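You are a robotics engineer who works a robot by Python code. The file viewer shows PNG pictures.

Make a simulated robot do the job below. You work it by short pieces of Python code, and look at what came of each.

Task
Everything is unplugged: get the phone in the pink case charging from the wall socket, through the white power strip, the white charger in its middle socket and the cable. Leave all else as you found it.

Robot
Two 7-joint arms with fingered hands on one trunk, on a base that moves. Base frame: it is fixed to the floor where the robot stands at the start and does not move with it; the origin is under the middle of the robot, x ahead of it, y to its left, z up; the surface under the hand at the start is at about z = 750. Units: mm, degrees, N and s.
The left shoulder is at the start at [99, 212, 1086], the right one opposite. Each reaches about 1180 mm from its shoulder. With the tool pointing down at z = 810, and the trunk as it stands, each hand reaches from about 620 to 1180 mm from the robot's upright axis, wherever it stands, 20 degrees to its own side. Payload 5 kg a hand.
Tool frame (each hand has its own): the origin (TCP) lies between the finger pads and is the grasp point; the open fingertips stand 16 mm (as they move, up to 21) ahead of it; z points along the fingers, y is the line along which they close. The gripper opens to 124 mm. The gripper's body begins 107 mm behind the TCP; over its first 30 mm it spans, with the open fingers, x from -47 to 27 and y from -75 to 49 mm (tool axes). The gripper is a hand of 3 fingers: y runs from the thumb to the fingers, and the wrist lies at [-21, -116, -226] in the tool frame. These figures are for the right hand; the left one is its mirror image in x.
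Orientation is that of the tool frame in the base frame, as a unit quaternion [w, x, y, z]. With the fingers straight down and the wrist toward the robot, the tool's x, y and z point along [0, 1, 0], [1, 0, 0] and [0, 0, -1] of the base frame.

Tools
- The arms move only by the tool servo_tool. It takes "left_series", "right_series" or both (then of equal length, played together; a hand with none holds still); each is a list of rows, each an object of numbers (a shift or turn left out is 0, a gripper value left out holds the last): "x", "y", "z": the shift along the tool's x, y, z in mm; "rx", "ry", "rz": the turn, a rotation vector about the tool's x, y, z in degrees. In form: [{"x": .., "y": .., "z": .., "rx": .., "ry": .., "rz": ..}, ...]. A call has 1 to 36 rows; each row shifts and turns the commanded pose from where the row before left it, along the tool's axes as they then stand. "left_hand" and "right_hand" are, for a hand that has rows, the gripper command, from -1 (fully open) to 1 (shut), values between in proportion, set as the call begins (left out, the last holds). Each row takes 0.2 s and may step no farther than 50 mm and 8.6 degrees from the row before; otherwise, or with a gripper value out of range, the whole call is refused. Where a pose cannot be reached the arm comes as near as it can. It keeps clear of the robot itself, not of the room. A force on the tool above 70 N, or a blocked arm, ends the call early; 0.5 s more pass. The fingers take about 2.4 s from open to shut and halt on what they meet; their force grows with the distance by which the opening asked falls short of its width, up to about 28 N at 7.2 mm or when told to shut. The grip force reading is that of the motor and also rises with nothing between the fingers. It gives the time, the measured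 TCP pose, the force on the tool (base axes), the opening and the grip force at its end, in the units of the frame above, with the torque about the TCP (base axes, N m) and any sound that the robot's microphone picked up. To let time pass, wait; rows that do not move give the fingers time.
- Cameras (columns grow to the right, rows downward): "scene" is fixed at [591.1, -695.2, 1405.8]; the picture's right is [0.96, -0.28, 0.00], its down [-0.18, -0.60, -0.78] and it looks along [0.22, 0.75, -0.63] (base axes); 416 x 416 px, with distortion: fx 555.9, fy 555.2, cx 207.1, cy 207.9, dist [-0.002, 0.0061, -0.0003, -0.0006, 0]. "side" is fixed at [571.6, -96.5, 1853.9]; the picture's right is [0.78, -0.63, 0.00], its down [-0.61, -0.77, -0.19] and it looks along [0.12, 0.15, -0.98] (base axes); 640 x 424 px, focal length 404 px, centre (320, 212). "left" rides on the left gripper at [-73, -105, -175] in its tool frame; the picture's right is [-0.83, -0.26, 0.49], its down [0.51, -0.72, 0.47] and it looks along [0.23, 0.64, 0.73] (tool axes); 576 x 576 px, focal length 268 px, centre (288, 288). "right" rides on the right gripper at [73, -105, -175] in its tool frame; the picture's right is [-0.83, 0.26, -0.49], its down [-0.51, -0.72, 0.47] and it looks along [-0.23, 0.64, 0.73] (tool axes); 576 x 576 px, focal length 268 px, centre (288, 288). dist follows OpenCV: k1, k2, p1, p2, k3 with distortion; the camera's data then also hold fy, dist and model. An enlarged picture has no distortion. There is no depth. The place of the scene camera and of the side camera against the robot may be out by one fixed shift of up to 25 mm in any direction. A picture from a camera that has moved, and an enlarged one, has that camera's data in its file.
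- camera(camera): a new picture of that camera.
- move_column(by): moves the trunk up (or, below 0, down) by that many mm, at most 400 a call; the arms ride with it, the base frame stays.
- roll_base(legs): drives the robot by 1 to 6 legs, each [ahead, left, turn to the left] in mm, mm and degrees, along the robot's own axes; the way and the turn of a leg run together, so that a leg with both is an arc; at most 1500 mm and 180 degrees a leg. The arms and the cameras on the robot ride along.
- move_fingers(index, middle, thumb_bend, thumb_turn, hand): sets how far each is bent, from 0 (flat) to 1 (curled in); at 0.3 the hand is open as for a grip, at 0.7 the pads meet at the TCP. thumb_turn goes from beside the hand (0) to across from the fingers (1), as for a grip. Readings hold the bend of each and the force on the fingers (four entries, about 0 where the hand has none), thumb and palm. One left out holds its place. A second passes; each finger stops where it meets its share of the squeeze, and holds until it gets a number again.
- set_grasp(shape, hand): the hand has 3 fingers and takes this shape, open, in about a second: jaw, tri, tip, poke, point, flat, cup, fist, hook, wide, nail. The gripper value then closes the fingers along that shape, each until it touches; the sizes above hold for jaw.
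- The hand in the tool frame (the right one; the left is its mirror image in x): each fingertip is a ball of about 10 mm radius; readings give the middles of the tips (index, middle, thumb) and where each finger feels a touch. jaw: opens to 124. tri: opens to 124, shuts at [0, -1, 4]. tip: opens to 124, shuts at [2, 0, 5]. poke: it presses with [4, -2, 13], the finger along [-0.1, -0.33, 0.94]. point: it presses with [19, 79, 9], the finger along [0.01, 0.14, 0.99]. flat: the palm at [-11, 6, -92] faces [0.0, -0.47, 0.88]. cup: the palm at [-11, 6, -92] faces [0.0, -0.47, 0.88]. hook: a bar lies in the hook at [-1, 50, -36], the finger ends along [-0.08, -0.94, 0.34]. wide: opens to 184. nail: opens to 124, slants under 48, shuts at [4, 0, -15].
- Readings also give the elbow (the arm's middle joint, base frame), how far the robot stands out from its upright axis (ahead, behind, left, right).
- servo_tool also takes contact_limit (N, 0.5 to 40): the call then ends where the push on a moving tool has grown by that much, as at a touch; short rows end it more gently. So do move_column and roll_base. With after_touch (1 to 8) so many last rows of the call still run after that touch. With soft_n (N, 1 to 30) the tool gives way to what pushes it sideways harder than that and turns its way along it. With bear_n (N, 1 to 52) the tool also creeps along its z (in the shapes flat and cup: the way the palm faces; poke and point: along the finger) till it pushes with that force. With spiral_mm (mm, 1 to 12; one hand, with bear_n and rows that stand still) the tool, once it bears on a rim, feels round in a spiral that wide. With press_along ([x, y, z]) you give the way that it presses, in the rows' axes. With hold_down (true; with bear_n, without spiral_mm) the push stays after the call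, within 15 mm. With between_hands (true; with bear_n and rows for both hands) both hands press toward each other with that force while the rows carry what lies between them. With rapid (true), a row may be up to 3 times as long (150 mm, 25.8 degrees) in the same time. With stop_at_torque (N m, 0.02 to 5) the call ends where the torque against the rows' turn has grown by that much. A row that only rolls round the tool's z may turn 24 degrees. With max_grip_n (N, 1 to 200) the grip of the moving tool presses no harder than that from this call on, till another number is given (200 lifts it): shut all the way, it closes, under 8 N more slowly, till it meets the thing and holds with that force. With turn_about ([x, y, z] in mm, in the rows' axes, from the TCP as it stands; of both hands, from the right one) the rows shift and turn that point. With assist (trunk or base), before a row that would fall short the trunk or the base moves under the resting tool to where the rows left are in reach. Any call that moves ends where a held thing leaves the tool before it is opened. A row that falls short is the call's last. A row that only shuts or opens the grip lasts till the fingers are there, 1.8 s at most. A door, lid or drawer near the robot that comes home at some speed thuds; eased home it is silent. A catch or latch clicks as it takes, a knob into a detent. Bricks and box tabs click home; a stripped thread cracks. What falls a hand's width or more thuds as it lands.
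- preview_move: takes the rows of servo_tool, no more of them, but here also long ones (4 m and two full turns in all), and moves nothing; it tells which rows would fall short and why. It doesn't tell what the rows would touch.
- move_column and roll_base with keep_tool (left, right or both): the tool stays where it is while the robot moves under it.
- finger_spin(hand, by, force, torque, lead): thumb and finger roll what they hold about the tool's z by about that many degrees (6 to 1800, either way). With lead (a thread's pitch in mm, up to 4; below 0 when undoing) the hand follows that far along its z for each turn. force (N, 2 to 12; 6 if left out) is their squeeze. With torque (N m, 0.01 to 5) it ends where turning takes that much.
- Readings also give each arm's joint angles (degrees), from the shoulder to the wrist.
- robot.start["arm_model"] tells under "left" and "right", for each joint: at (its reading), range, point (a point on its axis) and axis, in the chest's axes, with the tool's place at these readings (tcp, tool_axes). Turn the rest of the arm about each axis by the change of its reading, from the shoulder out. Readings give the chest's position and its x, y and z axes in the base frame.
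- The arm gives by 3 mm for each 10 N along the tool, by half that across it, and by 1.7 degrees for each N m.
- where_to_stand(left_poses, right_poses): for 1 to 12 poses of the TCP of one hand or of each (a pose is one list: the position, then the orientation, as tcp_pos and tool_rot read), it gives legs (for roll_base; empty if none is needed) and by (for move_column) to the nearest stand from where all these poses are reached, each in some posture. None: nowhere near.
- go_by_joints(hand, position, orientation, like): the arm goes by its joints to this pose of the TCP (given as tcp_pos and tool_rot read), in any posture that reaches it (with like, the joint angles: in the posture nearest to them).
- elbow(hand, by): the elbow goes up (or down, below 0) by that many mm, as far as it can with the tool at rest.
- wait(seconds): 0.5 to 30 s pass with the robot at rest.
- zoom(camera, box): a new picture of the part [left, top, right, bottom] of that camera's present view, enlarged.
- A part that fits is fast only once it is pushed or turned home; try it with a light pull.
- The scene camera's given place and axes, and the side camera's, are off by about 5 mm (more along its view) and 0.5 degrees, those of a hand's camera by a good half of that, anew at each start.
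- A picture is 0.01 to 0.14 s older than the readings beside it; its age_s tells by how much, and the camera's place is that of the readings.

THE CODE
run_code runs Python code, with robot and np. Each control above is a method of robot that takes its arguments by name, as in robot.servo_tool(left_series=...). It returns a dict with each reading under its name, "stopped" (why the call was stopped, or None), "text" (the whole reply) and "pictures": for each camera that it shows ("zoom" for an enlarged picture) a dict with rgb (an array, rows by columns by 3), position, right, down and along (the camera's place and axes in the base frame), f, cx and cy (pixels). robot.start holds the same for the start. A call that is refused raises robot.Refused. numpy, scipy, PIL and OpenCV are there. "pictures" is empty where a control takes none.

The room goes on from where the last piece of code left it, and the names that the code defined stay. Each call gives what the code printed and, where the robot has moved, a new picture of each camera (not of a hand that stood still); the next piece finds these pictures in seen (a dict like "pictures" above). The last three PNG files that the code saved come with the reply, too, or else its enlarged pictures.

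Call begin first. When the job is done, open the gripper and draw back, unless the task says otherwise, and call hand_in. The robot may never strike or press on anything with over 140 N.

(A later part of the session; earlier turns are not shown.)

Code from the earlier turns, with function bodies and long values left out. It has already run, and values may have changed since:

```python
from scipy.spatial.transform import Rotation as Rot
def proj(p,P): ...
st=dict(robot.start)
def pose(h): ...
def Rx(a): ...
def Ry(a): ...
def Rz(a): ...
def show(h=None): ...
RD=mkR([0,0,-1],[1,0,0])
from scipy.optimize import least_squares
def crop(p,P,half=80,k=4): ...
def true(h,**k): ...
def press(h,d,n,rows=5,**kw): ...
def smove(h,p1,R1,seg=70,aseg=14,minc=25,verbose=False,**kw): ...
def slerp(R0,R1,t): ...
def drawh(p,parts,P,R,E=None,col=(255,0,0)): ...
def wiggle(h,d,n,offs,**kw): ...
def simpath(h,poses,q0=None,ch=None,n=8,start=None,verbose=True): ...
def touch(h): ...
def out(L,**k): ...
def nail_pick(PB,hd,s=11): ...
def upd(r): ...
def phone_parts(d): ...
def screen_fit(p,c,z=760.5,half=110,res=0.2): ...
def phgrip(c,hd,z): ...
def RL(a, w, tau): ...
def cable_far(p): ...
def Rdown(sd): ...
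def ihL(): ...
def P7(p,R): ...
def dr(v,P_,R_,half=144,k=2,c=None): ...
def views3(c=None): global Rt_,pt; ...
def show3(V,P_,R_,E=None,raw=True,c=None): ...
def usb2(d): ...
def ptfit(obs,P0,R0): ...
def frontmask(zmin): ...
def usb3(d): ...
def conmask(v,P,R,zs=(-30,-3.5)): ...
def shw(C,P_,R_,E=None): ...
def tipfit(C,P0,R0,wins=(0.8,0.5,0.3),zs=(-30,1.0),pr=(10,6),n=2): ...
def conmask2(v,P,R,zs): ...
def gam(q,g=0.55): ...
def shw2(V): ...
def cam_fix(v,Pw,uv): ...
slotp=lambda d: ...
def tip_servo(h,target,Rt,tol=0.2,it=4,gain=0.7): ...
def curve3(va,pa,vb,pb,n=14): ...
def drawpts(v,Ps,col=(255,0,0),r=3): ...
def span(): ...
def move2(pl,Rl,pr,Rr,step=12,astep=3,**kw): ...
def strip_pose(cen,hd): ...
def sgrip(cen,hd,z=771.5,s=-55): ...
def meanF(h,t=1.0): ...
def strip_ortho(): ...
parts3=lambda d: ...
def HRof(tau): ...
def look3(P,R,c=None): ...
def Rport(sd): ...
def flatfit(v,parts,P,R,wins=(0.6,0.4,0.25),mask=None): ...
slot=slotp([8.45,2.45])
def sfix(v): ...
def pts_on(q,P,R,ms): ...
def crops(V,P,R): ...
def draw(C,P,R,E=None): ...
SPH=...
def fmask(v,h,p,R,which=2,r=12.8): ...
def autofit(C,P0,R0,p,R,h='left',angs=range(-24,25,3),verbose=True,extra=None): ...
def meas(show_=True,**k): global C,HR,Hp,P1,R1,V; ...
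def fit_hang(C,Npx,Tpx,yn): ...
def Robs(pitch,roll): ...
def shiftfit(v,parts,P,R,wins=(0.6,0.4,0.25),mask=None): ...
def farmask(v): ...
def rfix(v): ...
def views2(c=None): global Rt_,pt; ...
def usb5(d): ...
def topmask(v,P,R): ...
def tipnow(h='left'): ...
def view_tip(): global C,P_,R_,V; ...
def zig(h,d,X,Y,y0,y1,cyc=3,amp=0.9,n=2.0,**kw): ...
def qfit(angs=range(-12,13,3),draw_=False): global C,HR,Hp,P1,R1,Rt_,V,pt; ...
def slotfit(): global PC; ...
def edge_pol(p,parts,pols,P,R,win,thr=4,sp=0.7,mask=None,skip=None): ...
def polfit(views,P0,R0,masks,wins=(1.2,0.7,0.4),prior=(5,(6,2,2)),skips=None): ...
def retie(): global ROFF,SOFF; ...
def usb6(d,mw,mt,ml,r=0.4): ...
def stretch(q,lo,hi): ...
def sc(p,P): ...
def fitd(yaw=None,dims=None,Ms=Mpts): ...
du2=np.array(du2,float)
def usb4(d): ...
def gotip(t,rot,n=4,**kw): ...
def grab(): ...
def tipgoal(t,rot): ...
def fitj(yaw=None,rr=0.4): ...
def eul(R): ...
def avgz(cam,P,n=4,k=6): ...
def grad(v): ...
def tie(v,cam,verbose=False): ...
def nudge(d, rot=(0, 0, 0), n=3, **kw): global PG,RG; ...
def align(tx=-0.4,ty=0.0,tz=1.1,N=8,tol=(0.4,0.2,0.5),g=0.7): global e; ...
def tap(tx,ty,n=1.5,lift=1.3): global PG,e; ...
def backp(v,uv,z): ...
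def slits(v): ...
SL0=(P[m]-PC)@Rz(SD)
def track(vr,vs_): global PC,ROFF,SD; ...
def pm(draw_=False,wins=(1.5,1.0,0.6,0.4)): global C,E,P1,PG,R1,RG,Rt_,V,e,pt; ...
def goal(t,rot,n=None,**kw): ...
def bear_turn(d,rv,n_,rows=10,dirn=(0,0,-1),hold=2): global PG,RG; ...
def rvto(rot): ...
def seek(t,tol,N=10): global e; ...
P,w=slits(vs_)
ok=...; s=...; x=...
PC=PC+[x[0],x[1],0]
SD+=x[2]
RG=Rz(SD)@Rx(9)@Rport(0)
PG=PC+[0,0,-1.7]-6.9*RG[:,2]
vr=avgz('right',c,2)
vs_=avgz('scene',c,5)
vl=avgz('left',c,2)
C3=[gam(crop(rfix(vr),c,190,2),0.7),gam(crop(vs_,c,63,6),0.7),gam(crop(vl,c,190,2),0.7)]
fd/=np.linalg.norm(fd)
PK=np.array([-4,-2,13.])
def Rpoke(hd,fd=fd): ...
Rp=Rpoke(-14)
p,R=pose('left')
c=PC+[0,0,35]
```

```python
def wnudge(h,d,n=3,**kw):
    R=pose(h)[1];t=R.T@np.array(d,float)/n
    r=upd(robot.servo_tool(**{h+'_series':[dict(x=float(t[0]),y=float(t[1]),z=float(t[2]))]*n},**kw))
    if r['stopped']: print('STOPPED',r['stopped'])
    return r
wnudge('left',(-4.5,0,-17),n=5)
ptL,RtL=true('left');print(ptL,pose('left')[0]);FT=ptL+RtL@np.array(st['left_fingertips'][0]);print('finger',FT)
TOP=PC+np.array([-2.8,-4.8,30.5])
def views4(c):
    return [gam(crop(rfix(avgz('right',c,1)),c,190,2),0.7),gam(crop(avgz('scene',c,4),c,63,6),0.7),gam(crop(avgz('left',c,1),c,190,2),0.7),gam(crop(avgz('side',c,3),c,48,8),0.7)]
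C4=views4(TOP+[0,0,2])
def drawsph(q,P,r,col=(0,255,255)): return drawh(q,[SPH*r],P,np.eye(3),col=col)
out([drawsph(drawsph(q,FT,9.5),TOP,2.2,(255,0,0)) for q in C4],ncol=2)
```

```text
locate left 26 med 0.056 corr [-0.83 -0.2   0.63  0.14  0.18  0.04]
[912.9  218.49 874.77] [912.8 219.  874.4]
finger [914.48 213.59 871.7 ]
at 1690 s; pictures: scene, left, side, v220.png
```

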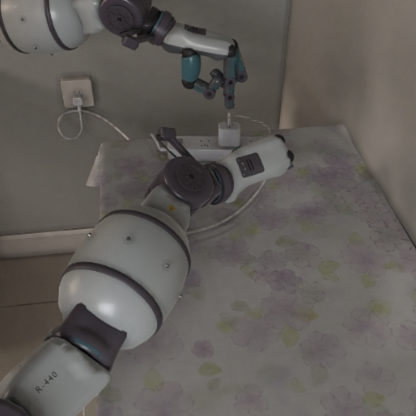

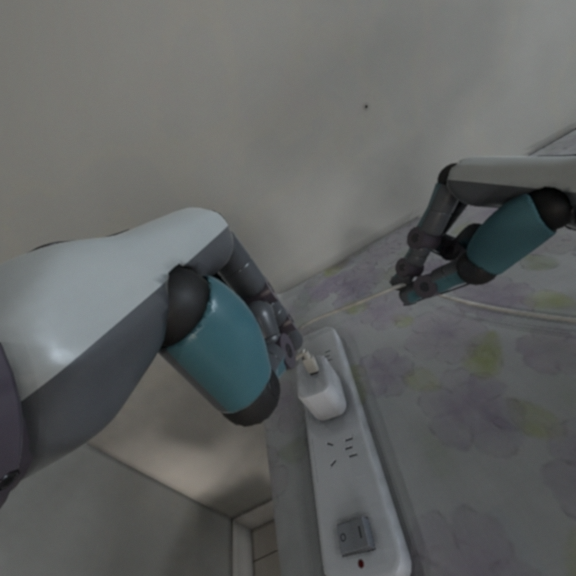

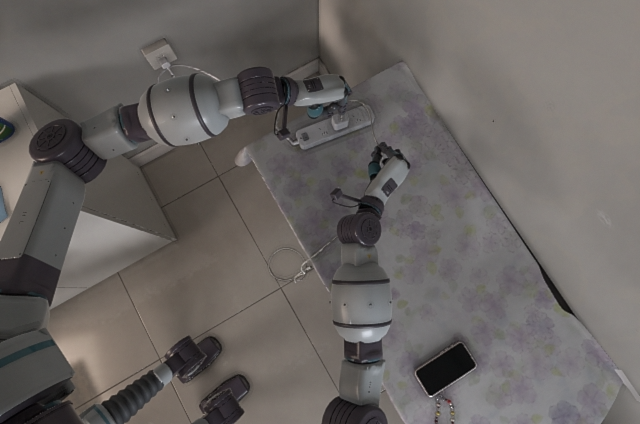

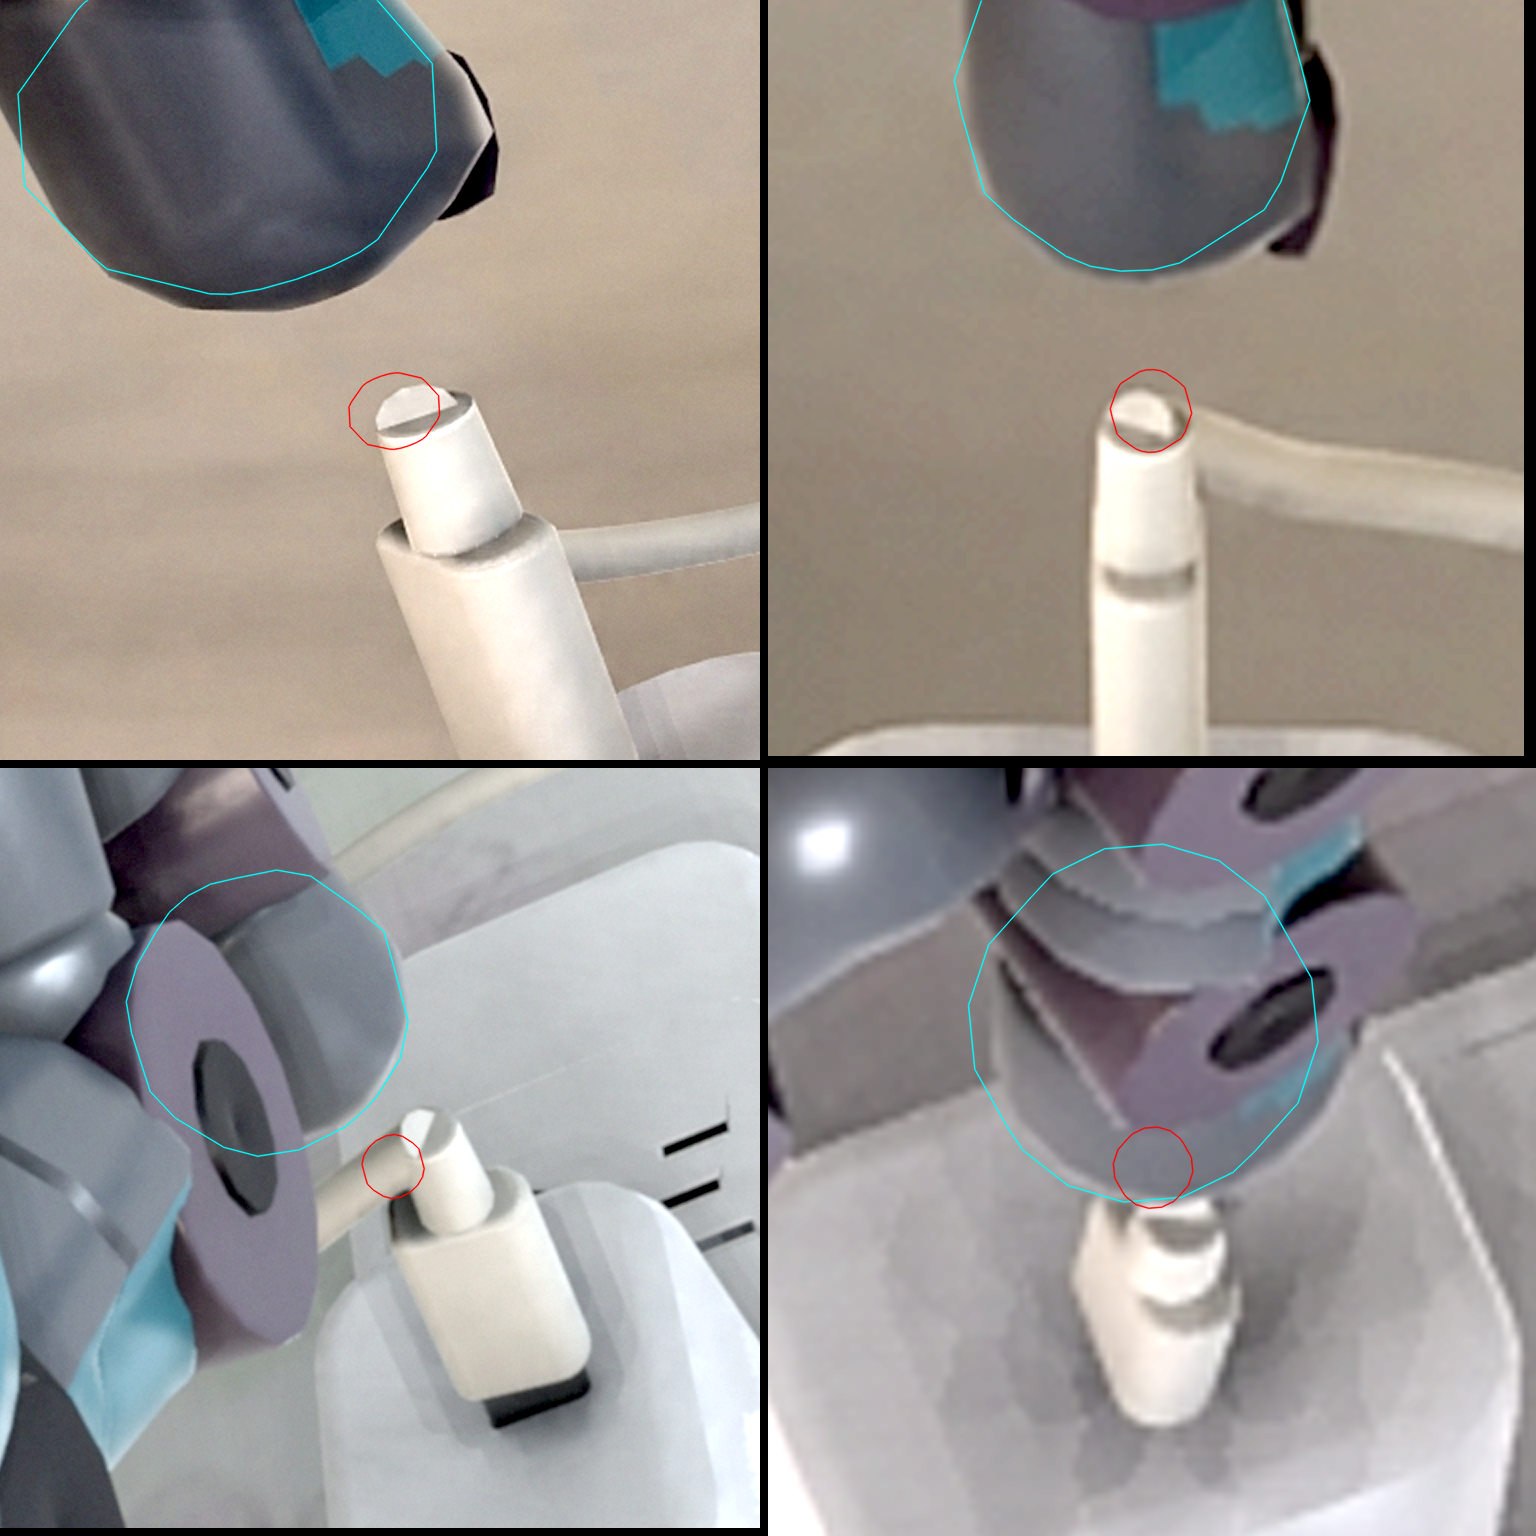

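```python
def tri_(vs,uvs,P0):
    s=least_squares(lambda P:np.concatenate([(proj(v,P)-u)/sc(v,P0) for v,u in zip(vs,uvs)]),P0);return s.x,s.fun.round(1)
TOP,res=tri_(C4,[(425,414),(377,428),(428,365),(410,454)],TOP);print(TOP,res,Rz(-SD)@(TOP-PC))
def sphfit(vs,pts,P0,r=None):
    def f(x):
        o=[]
        for v,p_ in zip(vs,pts):
            if not len(p_): continue
            d=backp(v,p_,0)-v['position'];d/=np.linalg.norm(d,axis=1)[:,None];d*=np.sign(d@v['along'])[:,None];o.append(np.linalg.norm(np.cross(d,x[:3]-v['position']),axis=1)-(r or x[3]))
        return np.concatenate(o+[[1e-3*(x[3]-10)]])
    s=least_squares(f,np.r_[P0,10]);return s.x,s.fun.round(1)
x,res=sphfit(C4,[[(50,210),(107,273),(185,305),(275,310),(350,290),(430,228)],[(205,120),(222,200),(280,258),(370,280),(450,262)],[(400,200),(405,262),(380,325),(330,362)],[(235,300),(280,390),(380,432),(480,405)]],FT);print(x,res,Rz(-SD)@(x[:3]-TOP))
```

```text
[914.68 209.57 853.41] [-0.1 -0.6  0.2  0.1  0.4  0.6 -0.1 -0.1] [-1.98 -8.97 31.41]
[915.81 213.92 870.41   9.54] [ 0.2  0.3  0.3  0.4  0.4  0.3  0.1  0.4  0.2 -0.4 -0.6  0.1 -0.1 -0.3 -0.8 -0.8 -0.   0.2  0.2 -0. ] [ 0.08  4.49 17.  ]
at 1690 s; pictures: none, as the robot has not moved
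```

```python
C4=views4(PC+[-1,-4,14])
RG=Rz(SD)@Ry(-3)@Rx(14)@Rport(0);PG=TOP+26.4*RG[:,2]
P1,R1,E=polfit(C4,PG,RG,[None]*4,wins=(1.5,1.0,0.6,0.4),prior=(5,(6,6,3)),skips=[lambda k,q,n:k==1]*4)
print(eul(R1),Rz(-SD)@(P1+6.9*R1[:,2]-PC))
out([drawh(drawh(q,usb5(du2),P1,R1,e_),slot,PC,Rport(SD),col=(0,255,0)) for q,e_ in zip(C4,E)],ncol=2)
```

```text
[10.1 -3.1 -0.2] [-0.31 -2.95 -1.29]
at 1690 s; pictures: v221.png
```

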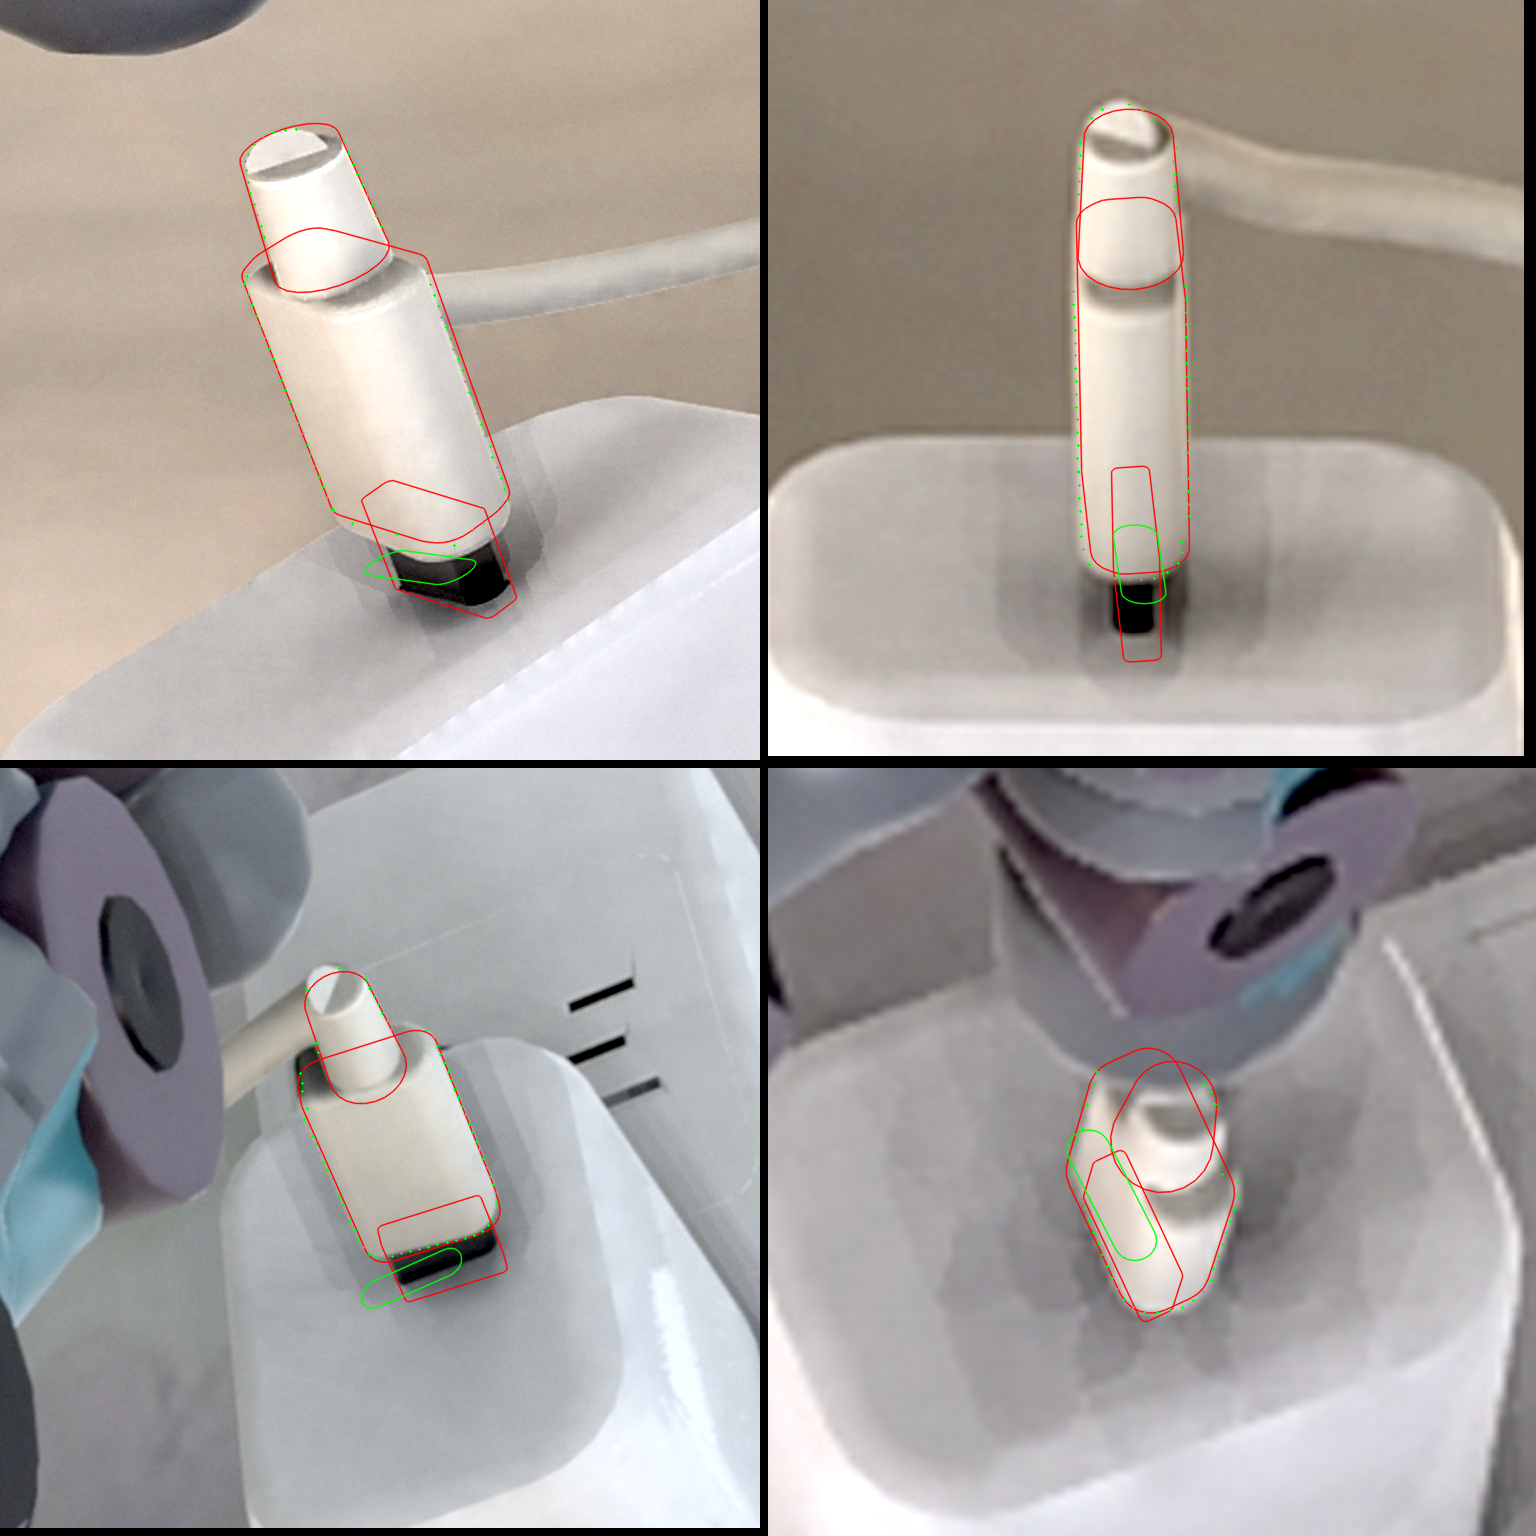

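```python
PC=PC+Rz(SD)@[-0.4,-3.2,0];FC=x[:3].copy();PG,RG=P1.copy(),R1.copy()
wnudge('left',Rz(SD)@[-0.9,-7.2,-2.5],n=5);FC=FC+Rz(SD)@[-0.9,-7.2,-2.5]
def cf(draw_=True):
    global P1,R1,PG,RG,C4
    C4=views4(PC+[-1,-2,17])
    P1,R1,E=polfit(C4[:3],PG,RG,[None]*3,wins=(1.5,1.0,0.6,0.4),prior=(5,(6,6,3)),skips=[lambda k,q,n:k==1 or (k==2 and n[1]<-0.4)]*3);PG,RG=P1.copy(),R1.copy()
    print(st['clock'],eul(R1),'tip',(Rz(-SD)@(P1+6.9*R1[:,2]-PC)).round(1),'top',(Rz(-SD)@(P1-26.4*R1[:,2]-PC)).round(1))
    out([drawsph(drawh(q,usb5(du2),P1,R1),FC,9.5) for q in C4],ncol=2)
cf()
```

```text
1691.1 [10.2 -2.2 -1.2] tip [-0.2  0.3 -2.6] top [-1.6 -5.6 30.2]
at 1691 s; pictures: scene, left, side, v222.png
```

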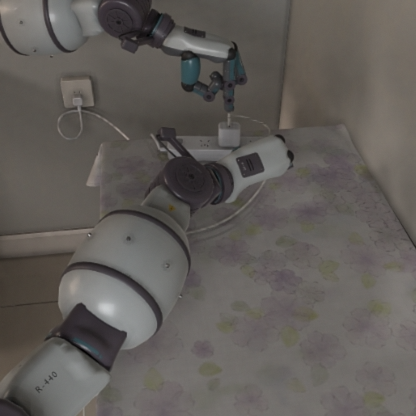

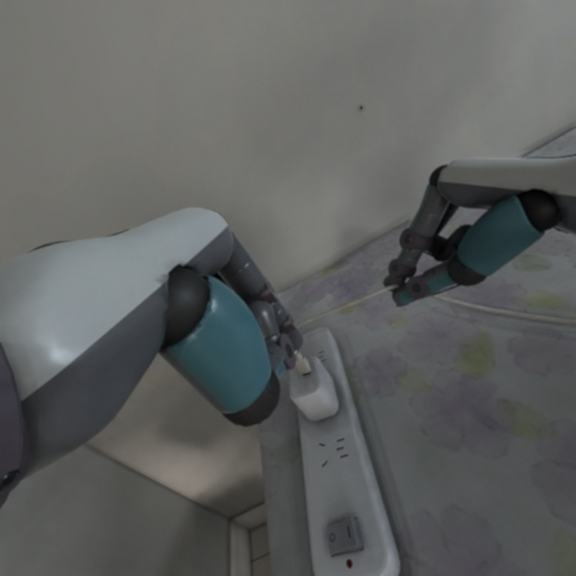

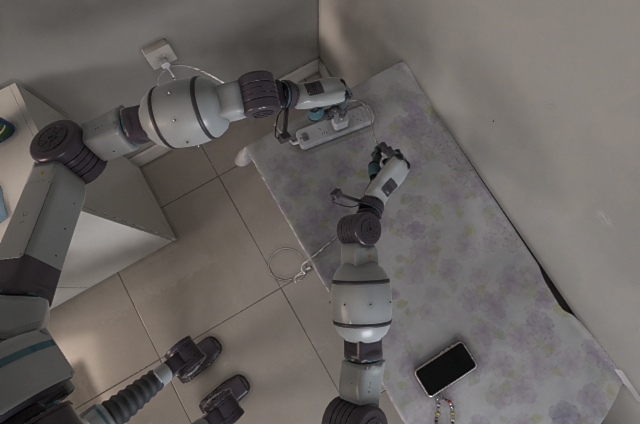

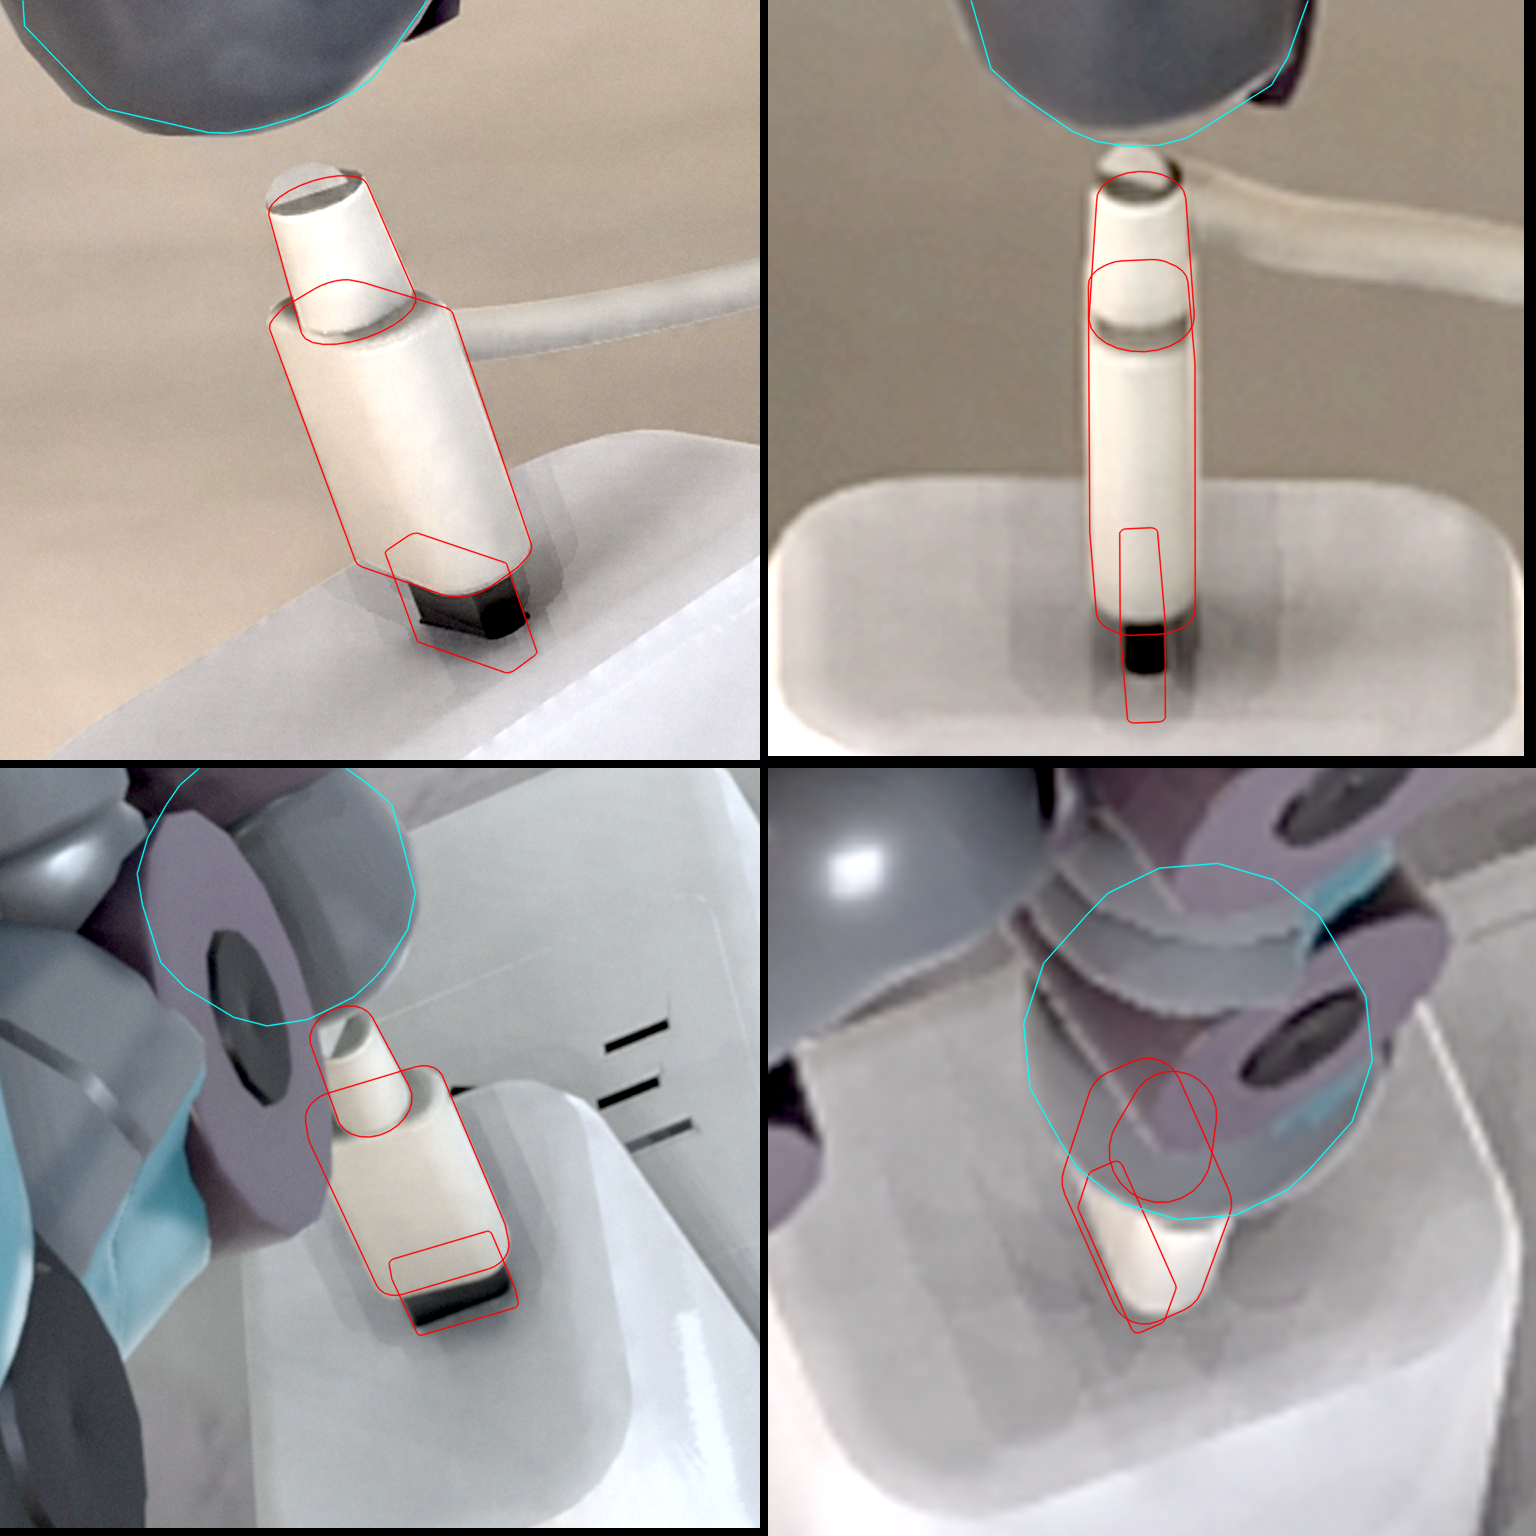

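```python
wnudge('left',Rz(SD)@[0.4,0,-2.5],n=3)
r=press('left',(0,0,-1),4,rows=6);print(Rz(-SD)@st['left_mean force'],touch('left'));FC=FC+[0,0,-4.0]
cf()
```

```text
[-0.03  0.02  1.43] ['left_touch: [[-0.2, 0.0, 12.1], -, -]']
1693.8 [10.4 -2.8 -1.9] tip [-0.2  0.4 -2.7] top [-2.  -5.5 30. ]
at 1694 s; pictures: scene, left, side, v223.png
```

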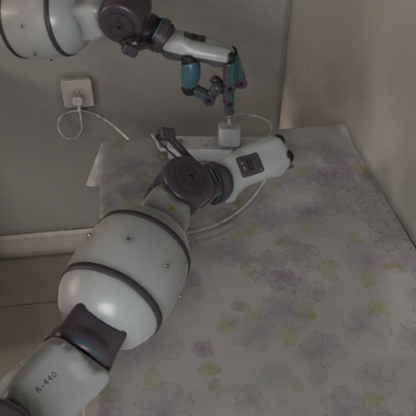

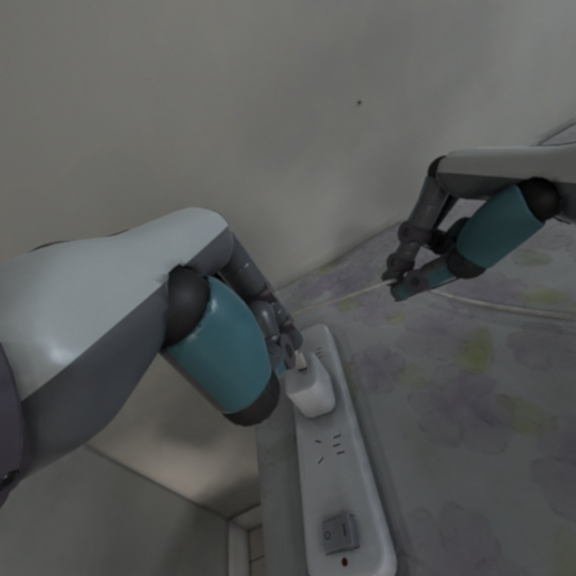

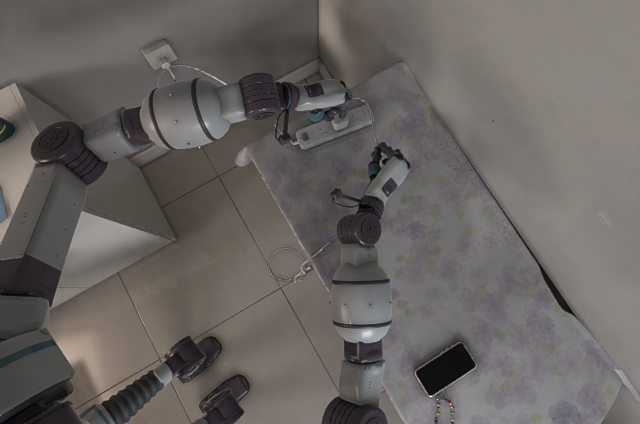

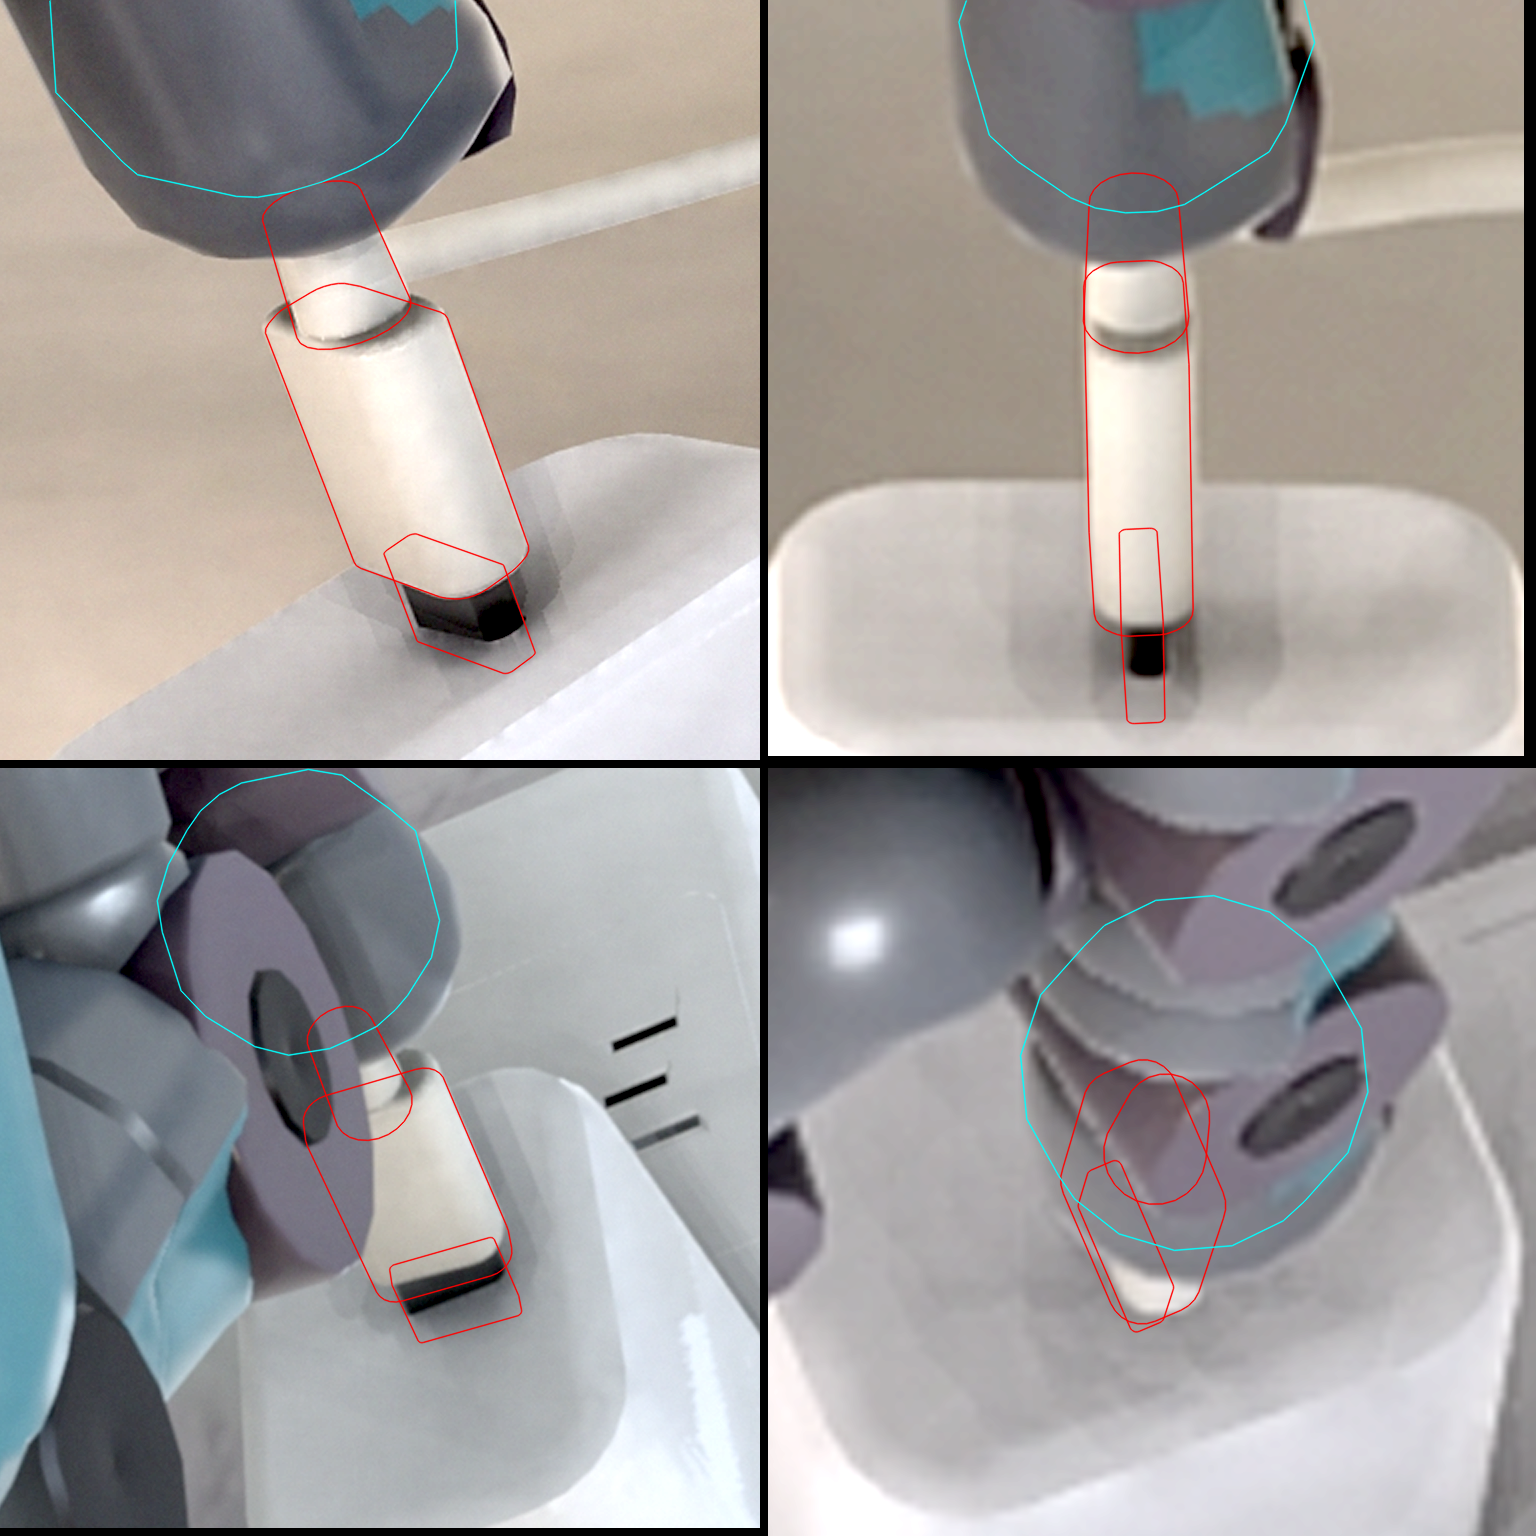

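```python
FC=FC+Rz(SD)@[-0.3,0,-3.2]
d=Rz(SD)@[1.3,4.0,0]
r=wiggle('left',(0,0,-1),4,[d*min(1,(i+1)/6) for i in range(9)]);print(Rz(-SD)@st['left_mean force'],touch('left'),st['left_fingertips'][0]);FC=FC+d
RG=Rx(0)@Rot.from_rotvec(Rz(SD)@np.radians([-5,1.5,0])).as_matrix()@RG;PG=PC+[0,0,-2.6]-6.9*RG[:,2]
cf()
```

```text
[-0.2  -0.8   3.83] ['left_touch: [[-2.5, -2.9, 11.4], -, -]'] [-5.5, 0.5, 2.8]
1695.8 [ 2.7 -3.3 -0.2] tip [-0.4  0.1 -2.7] top [-2.3 -1.5 30.5]
at 1696 s; pictures: scene, left, side, v224.png
```

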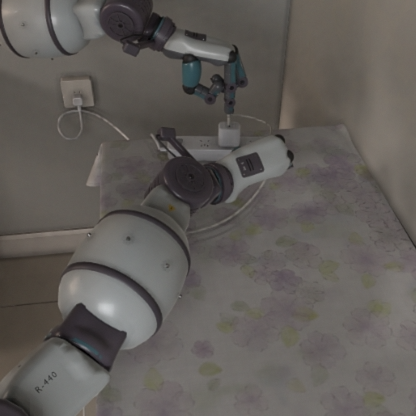

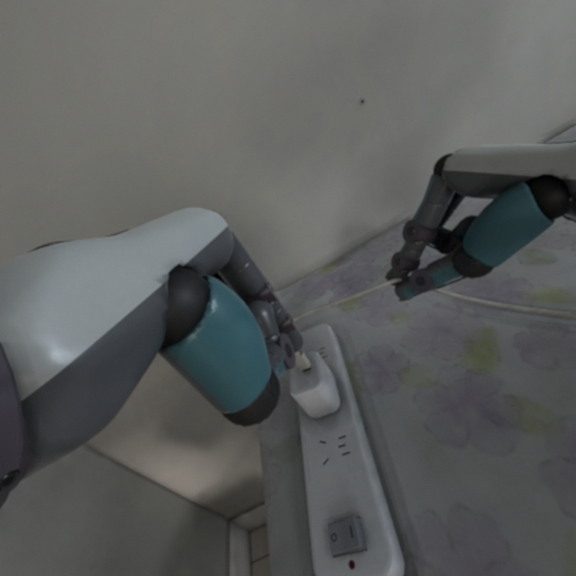

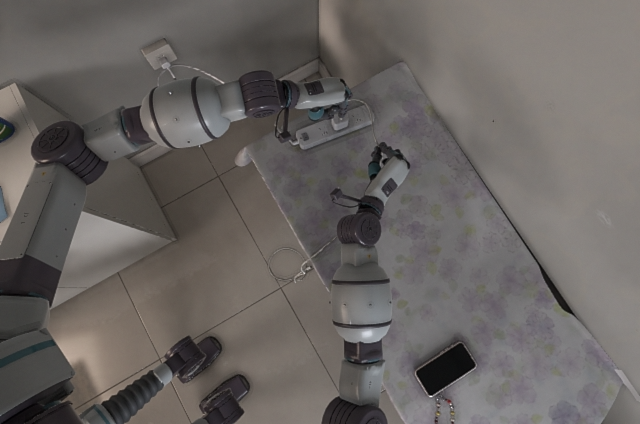

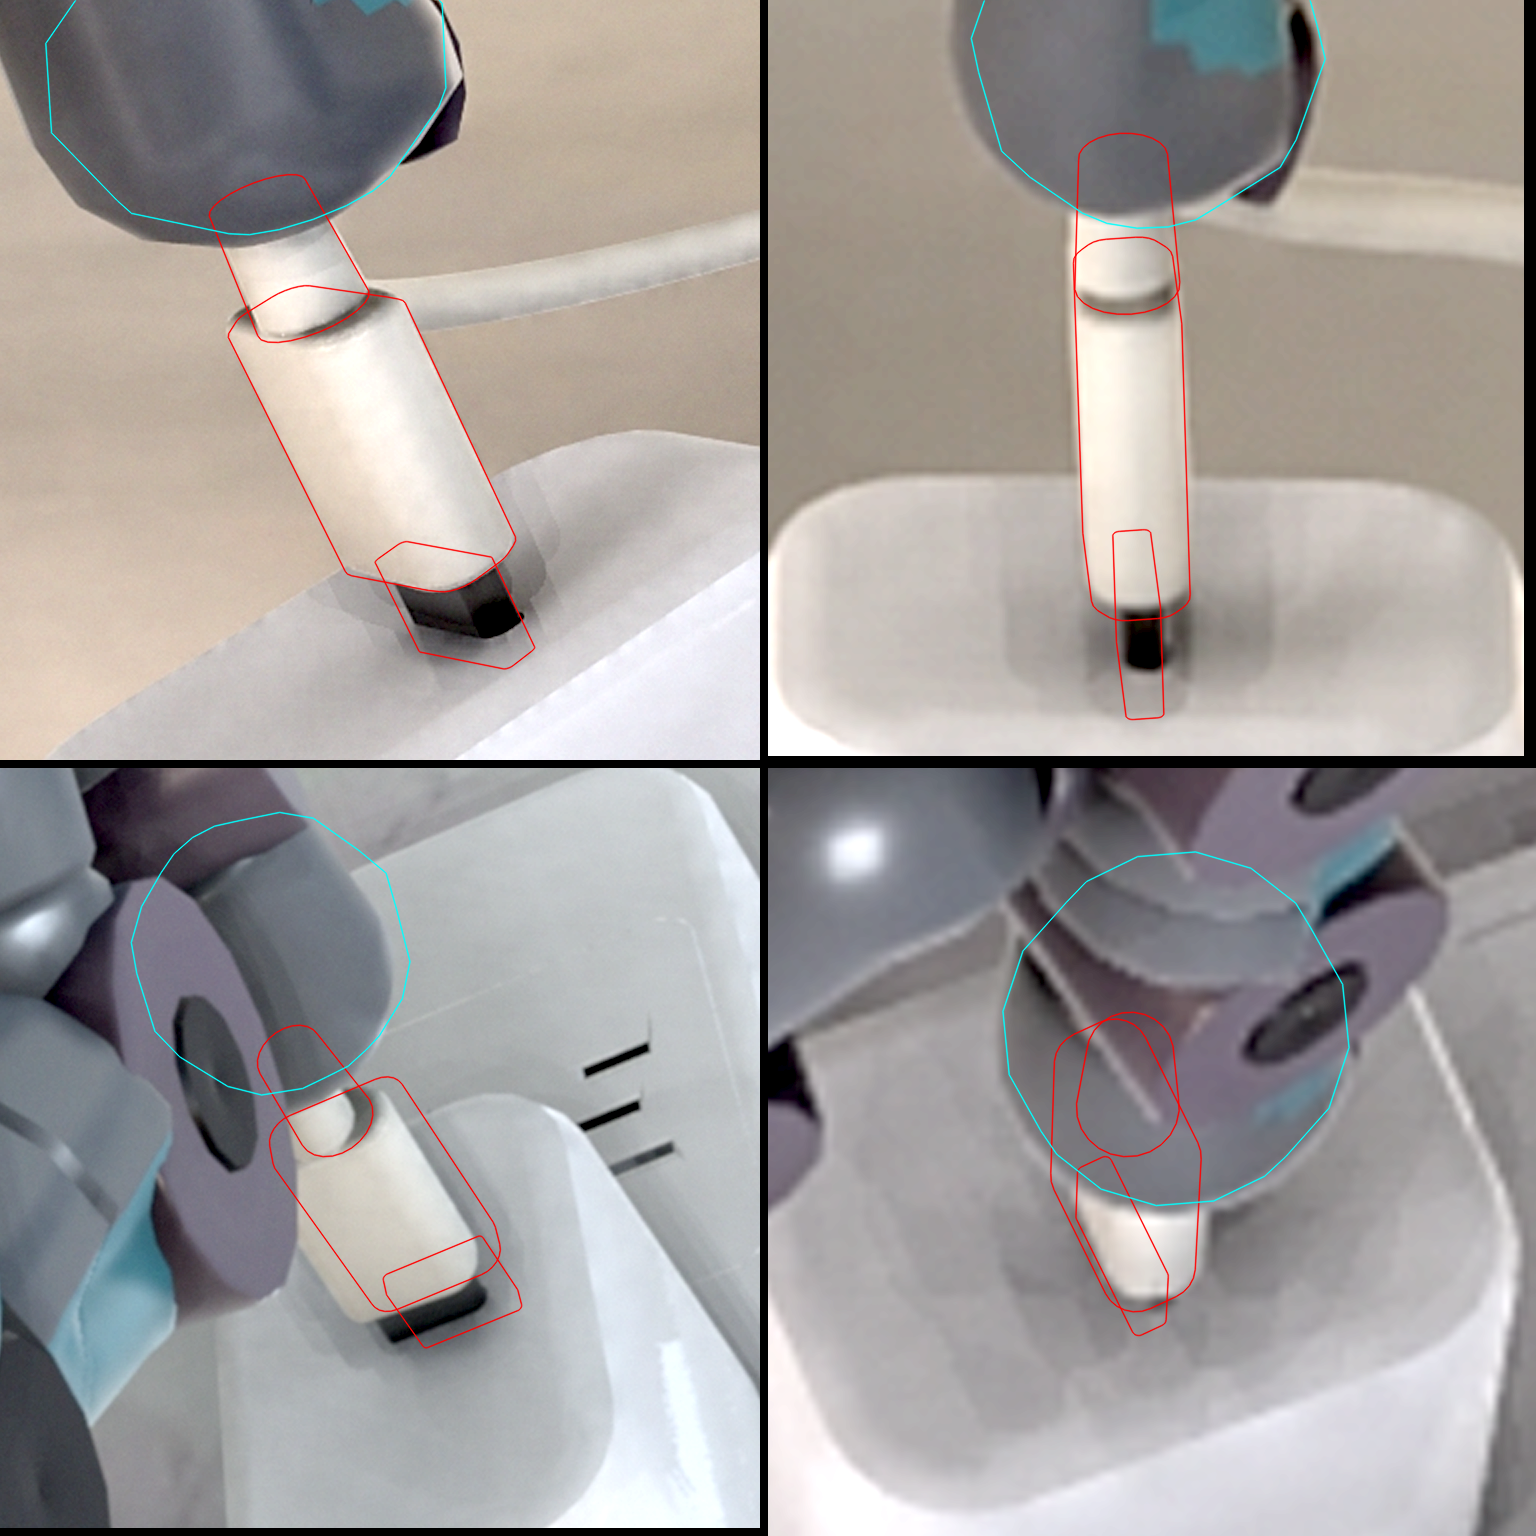

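```python
d=Rz(SD)@[2.4,0.6,0]
r=wiggle('left',(0,0,-1),10,[d*min(1,(i+1)/4) for i in range(8)]);print(Rz(-SD)@st['left_mean force'],touch('left'),st['left_fingertips'][0],pose('left')[0]);FC=FC+d*0.6+[0,0,-1]
RG=Rz(SD)@Rport(0);PG=PC+[0,0,-3.5]-6.9*RG[:,2]
cf()
```

```text
[-0.32 -0.57  9.45] ['left_touch: [[-0.7, -3.0, 9.6], -, -]'] [-5.5, 0.5, 2.8] [915.4 217.3 863.4]
1697.8 [ 0.1 -2.9  1.1] tip [-0.1  0.4 -2.4] top [-1.7  0.3 30.9]
at 1698 s; pictures: scene, side, v225.png
```

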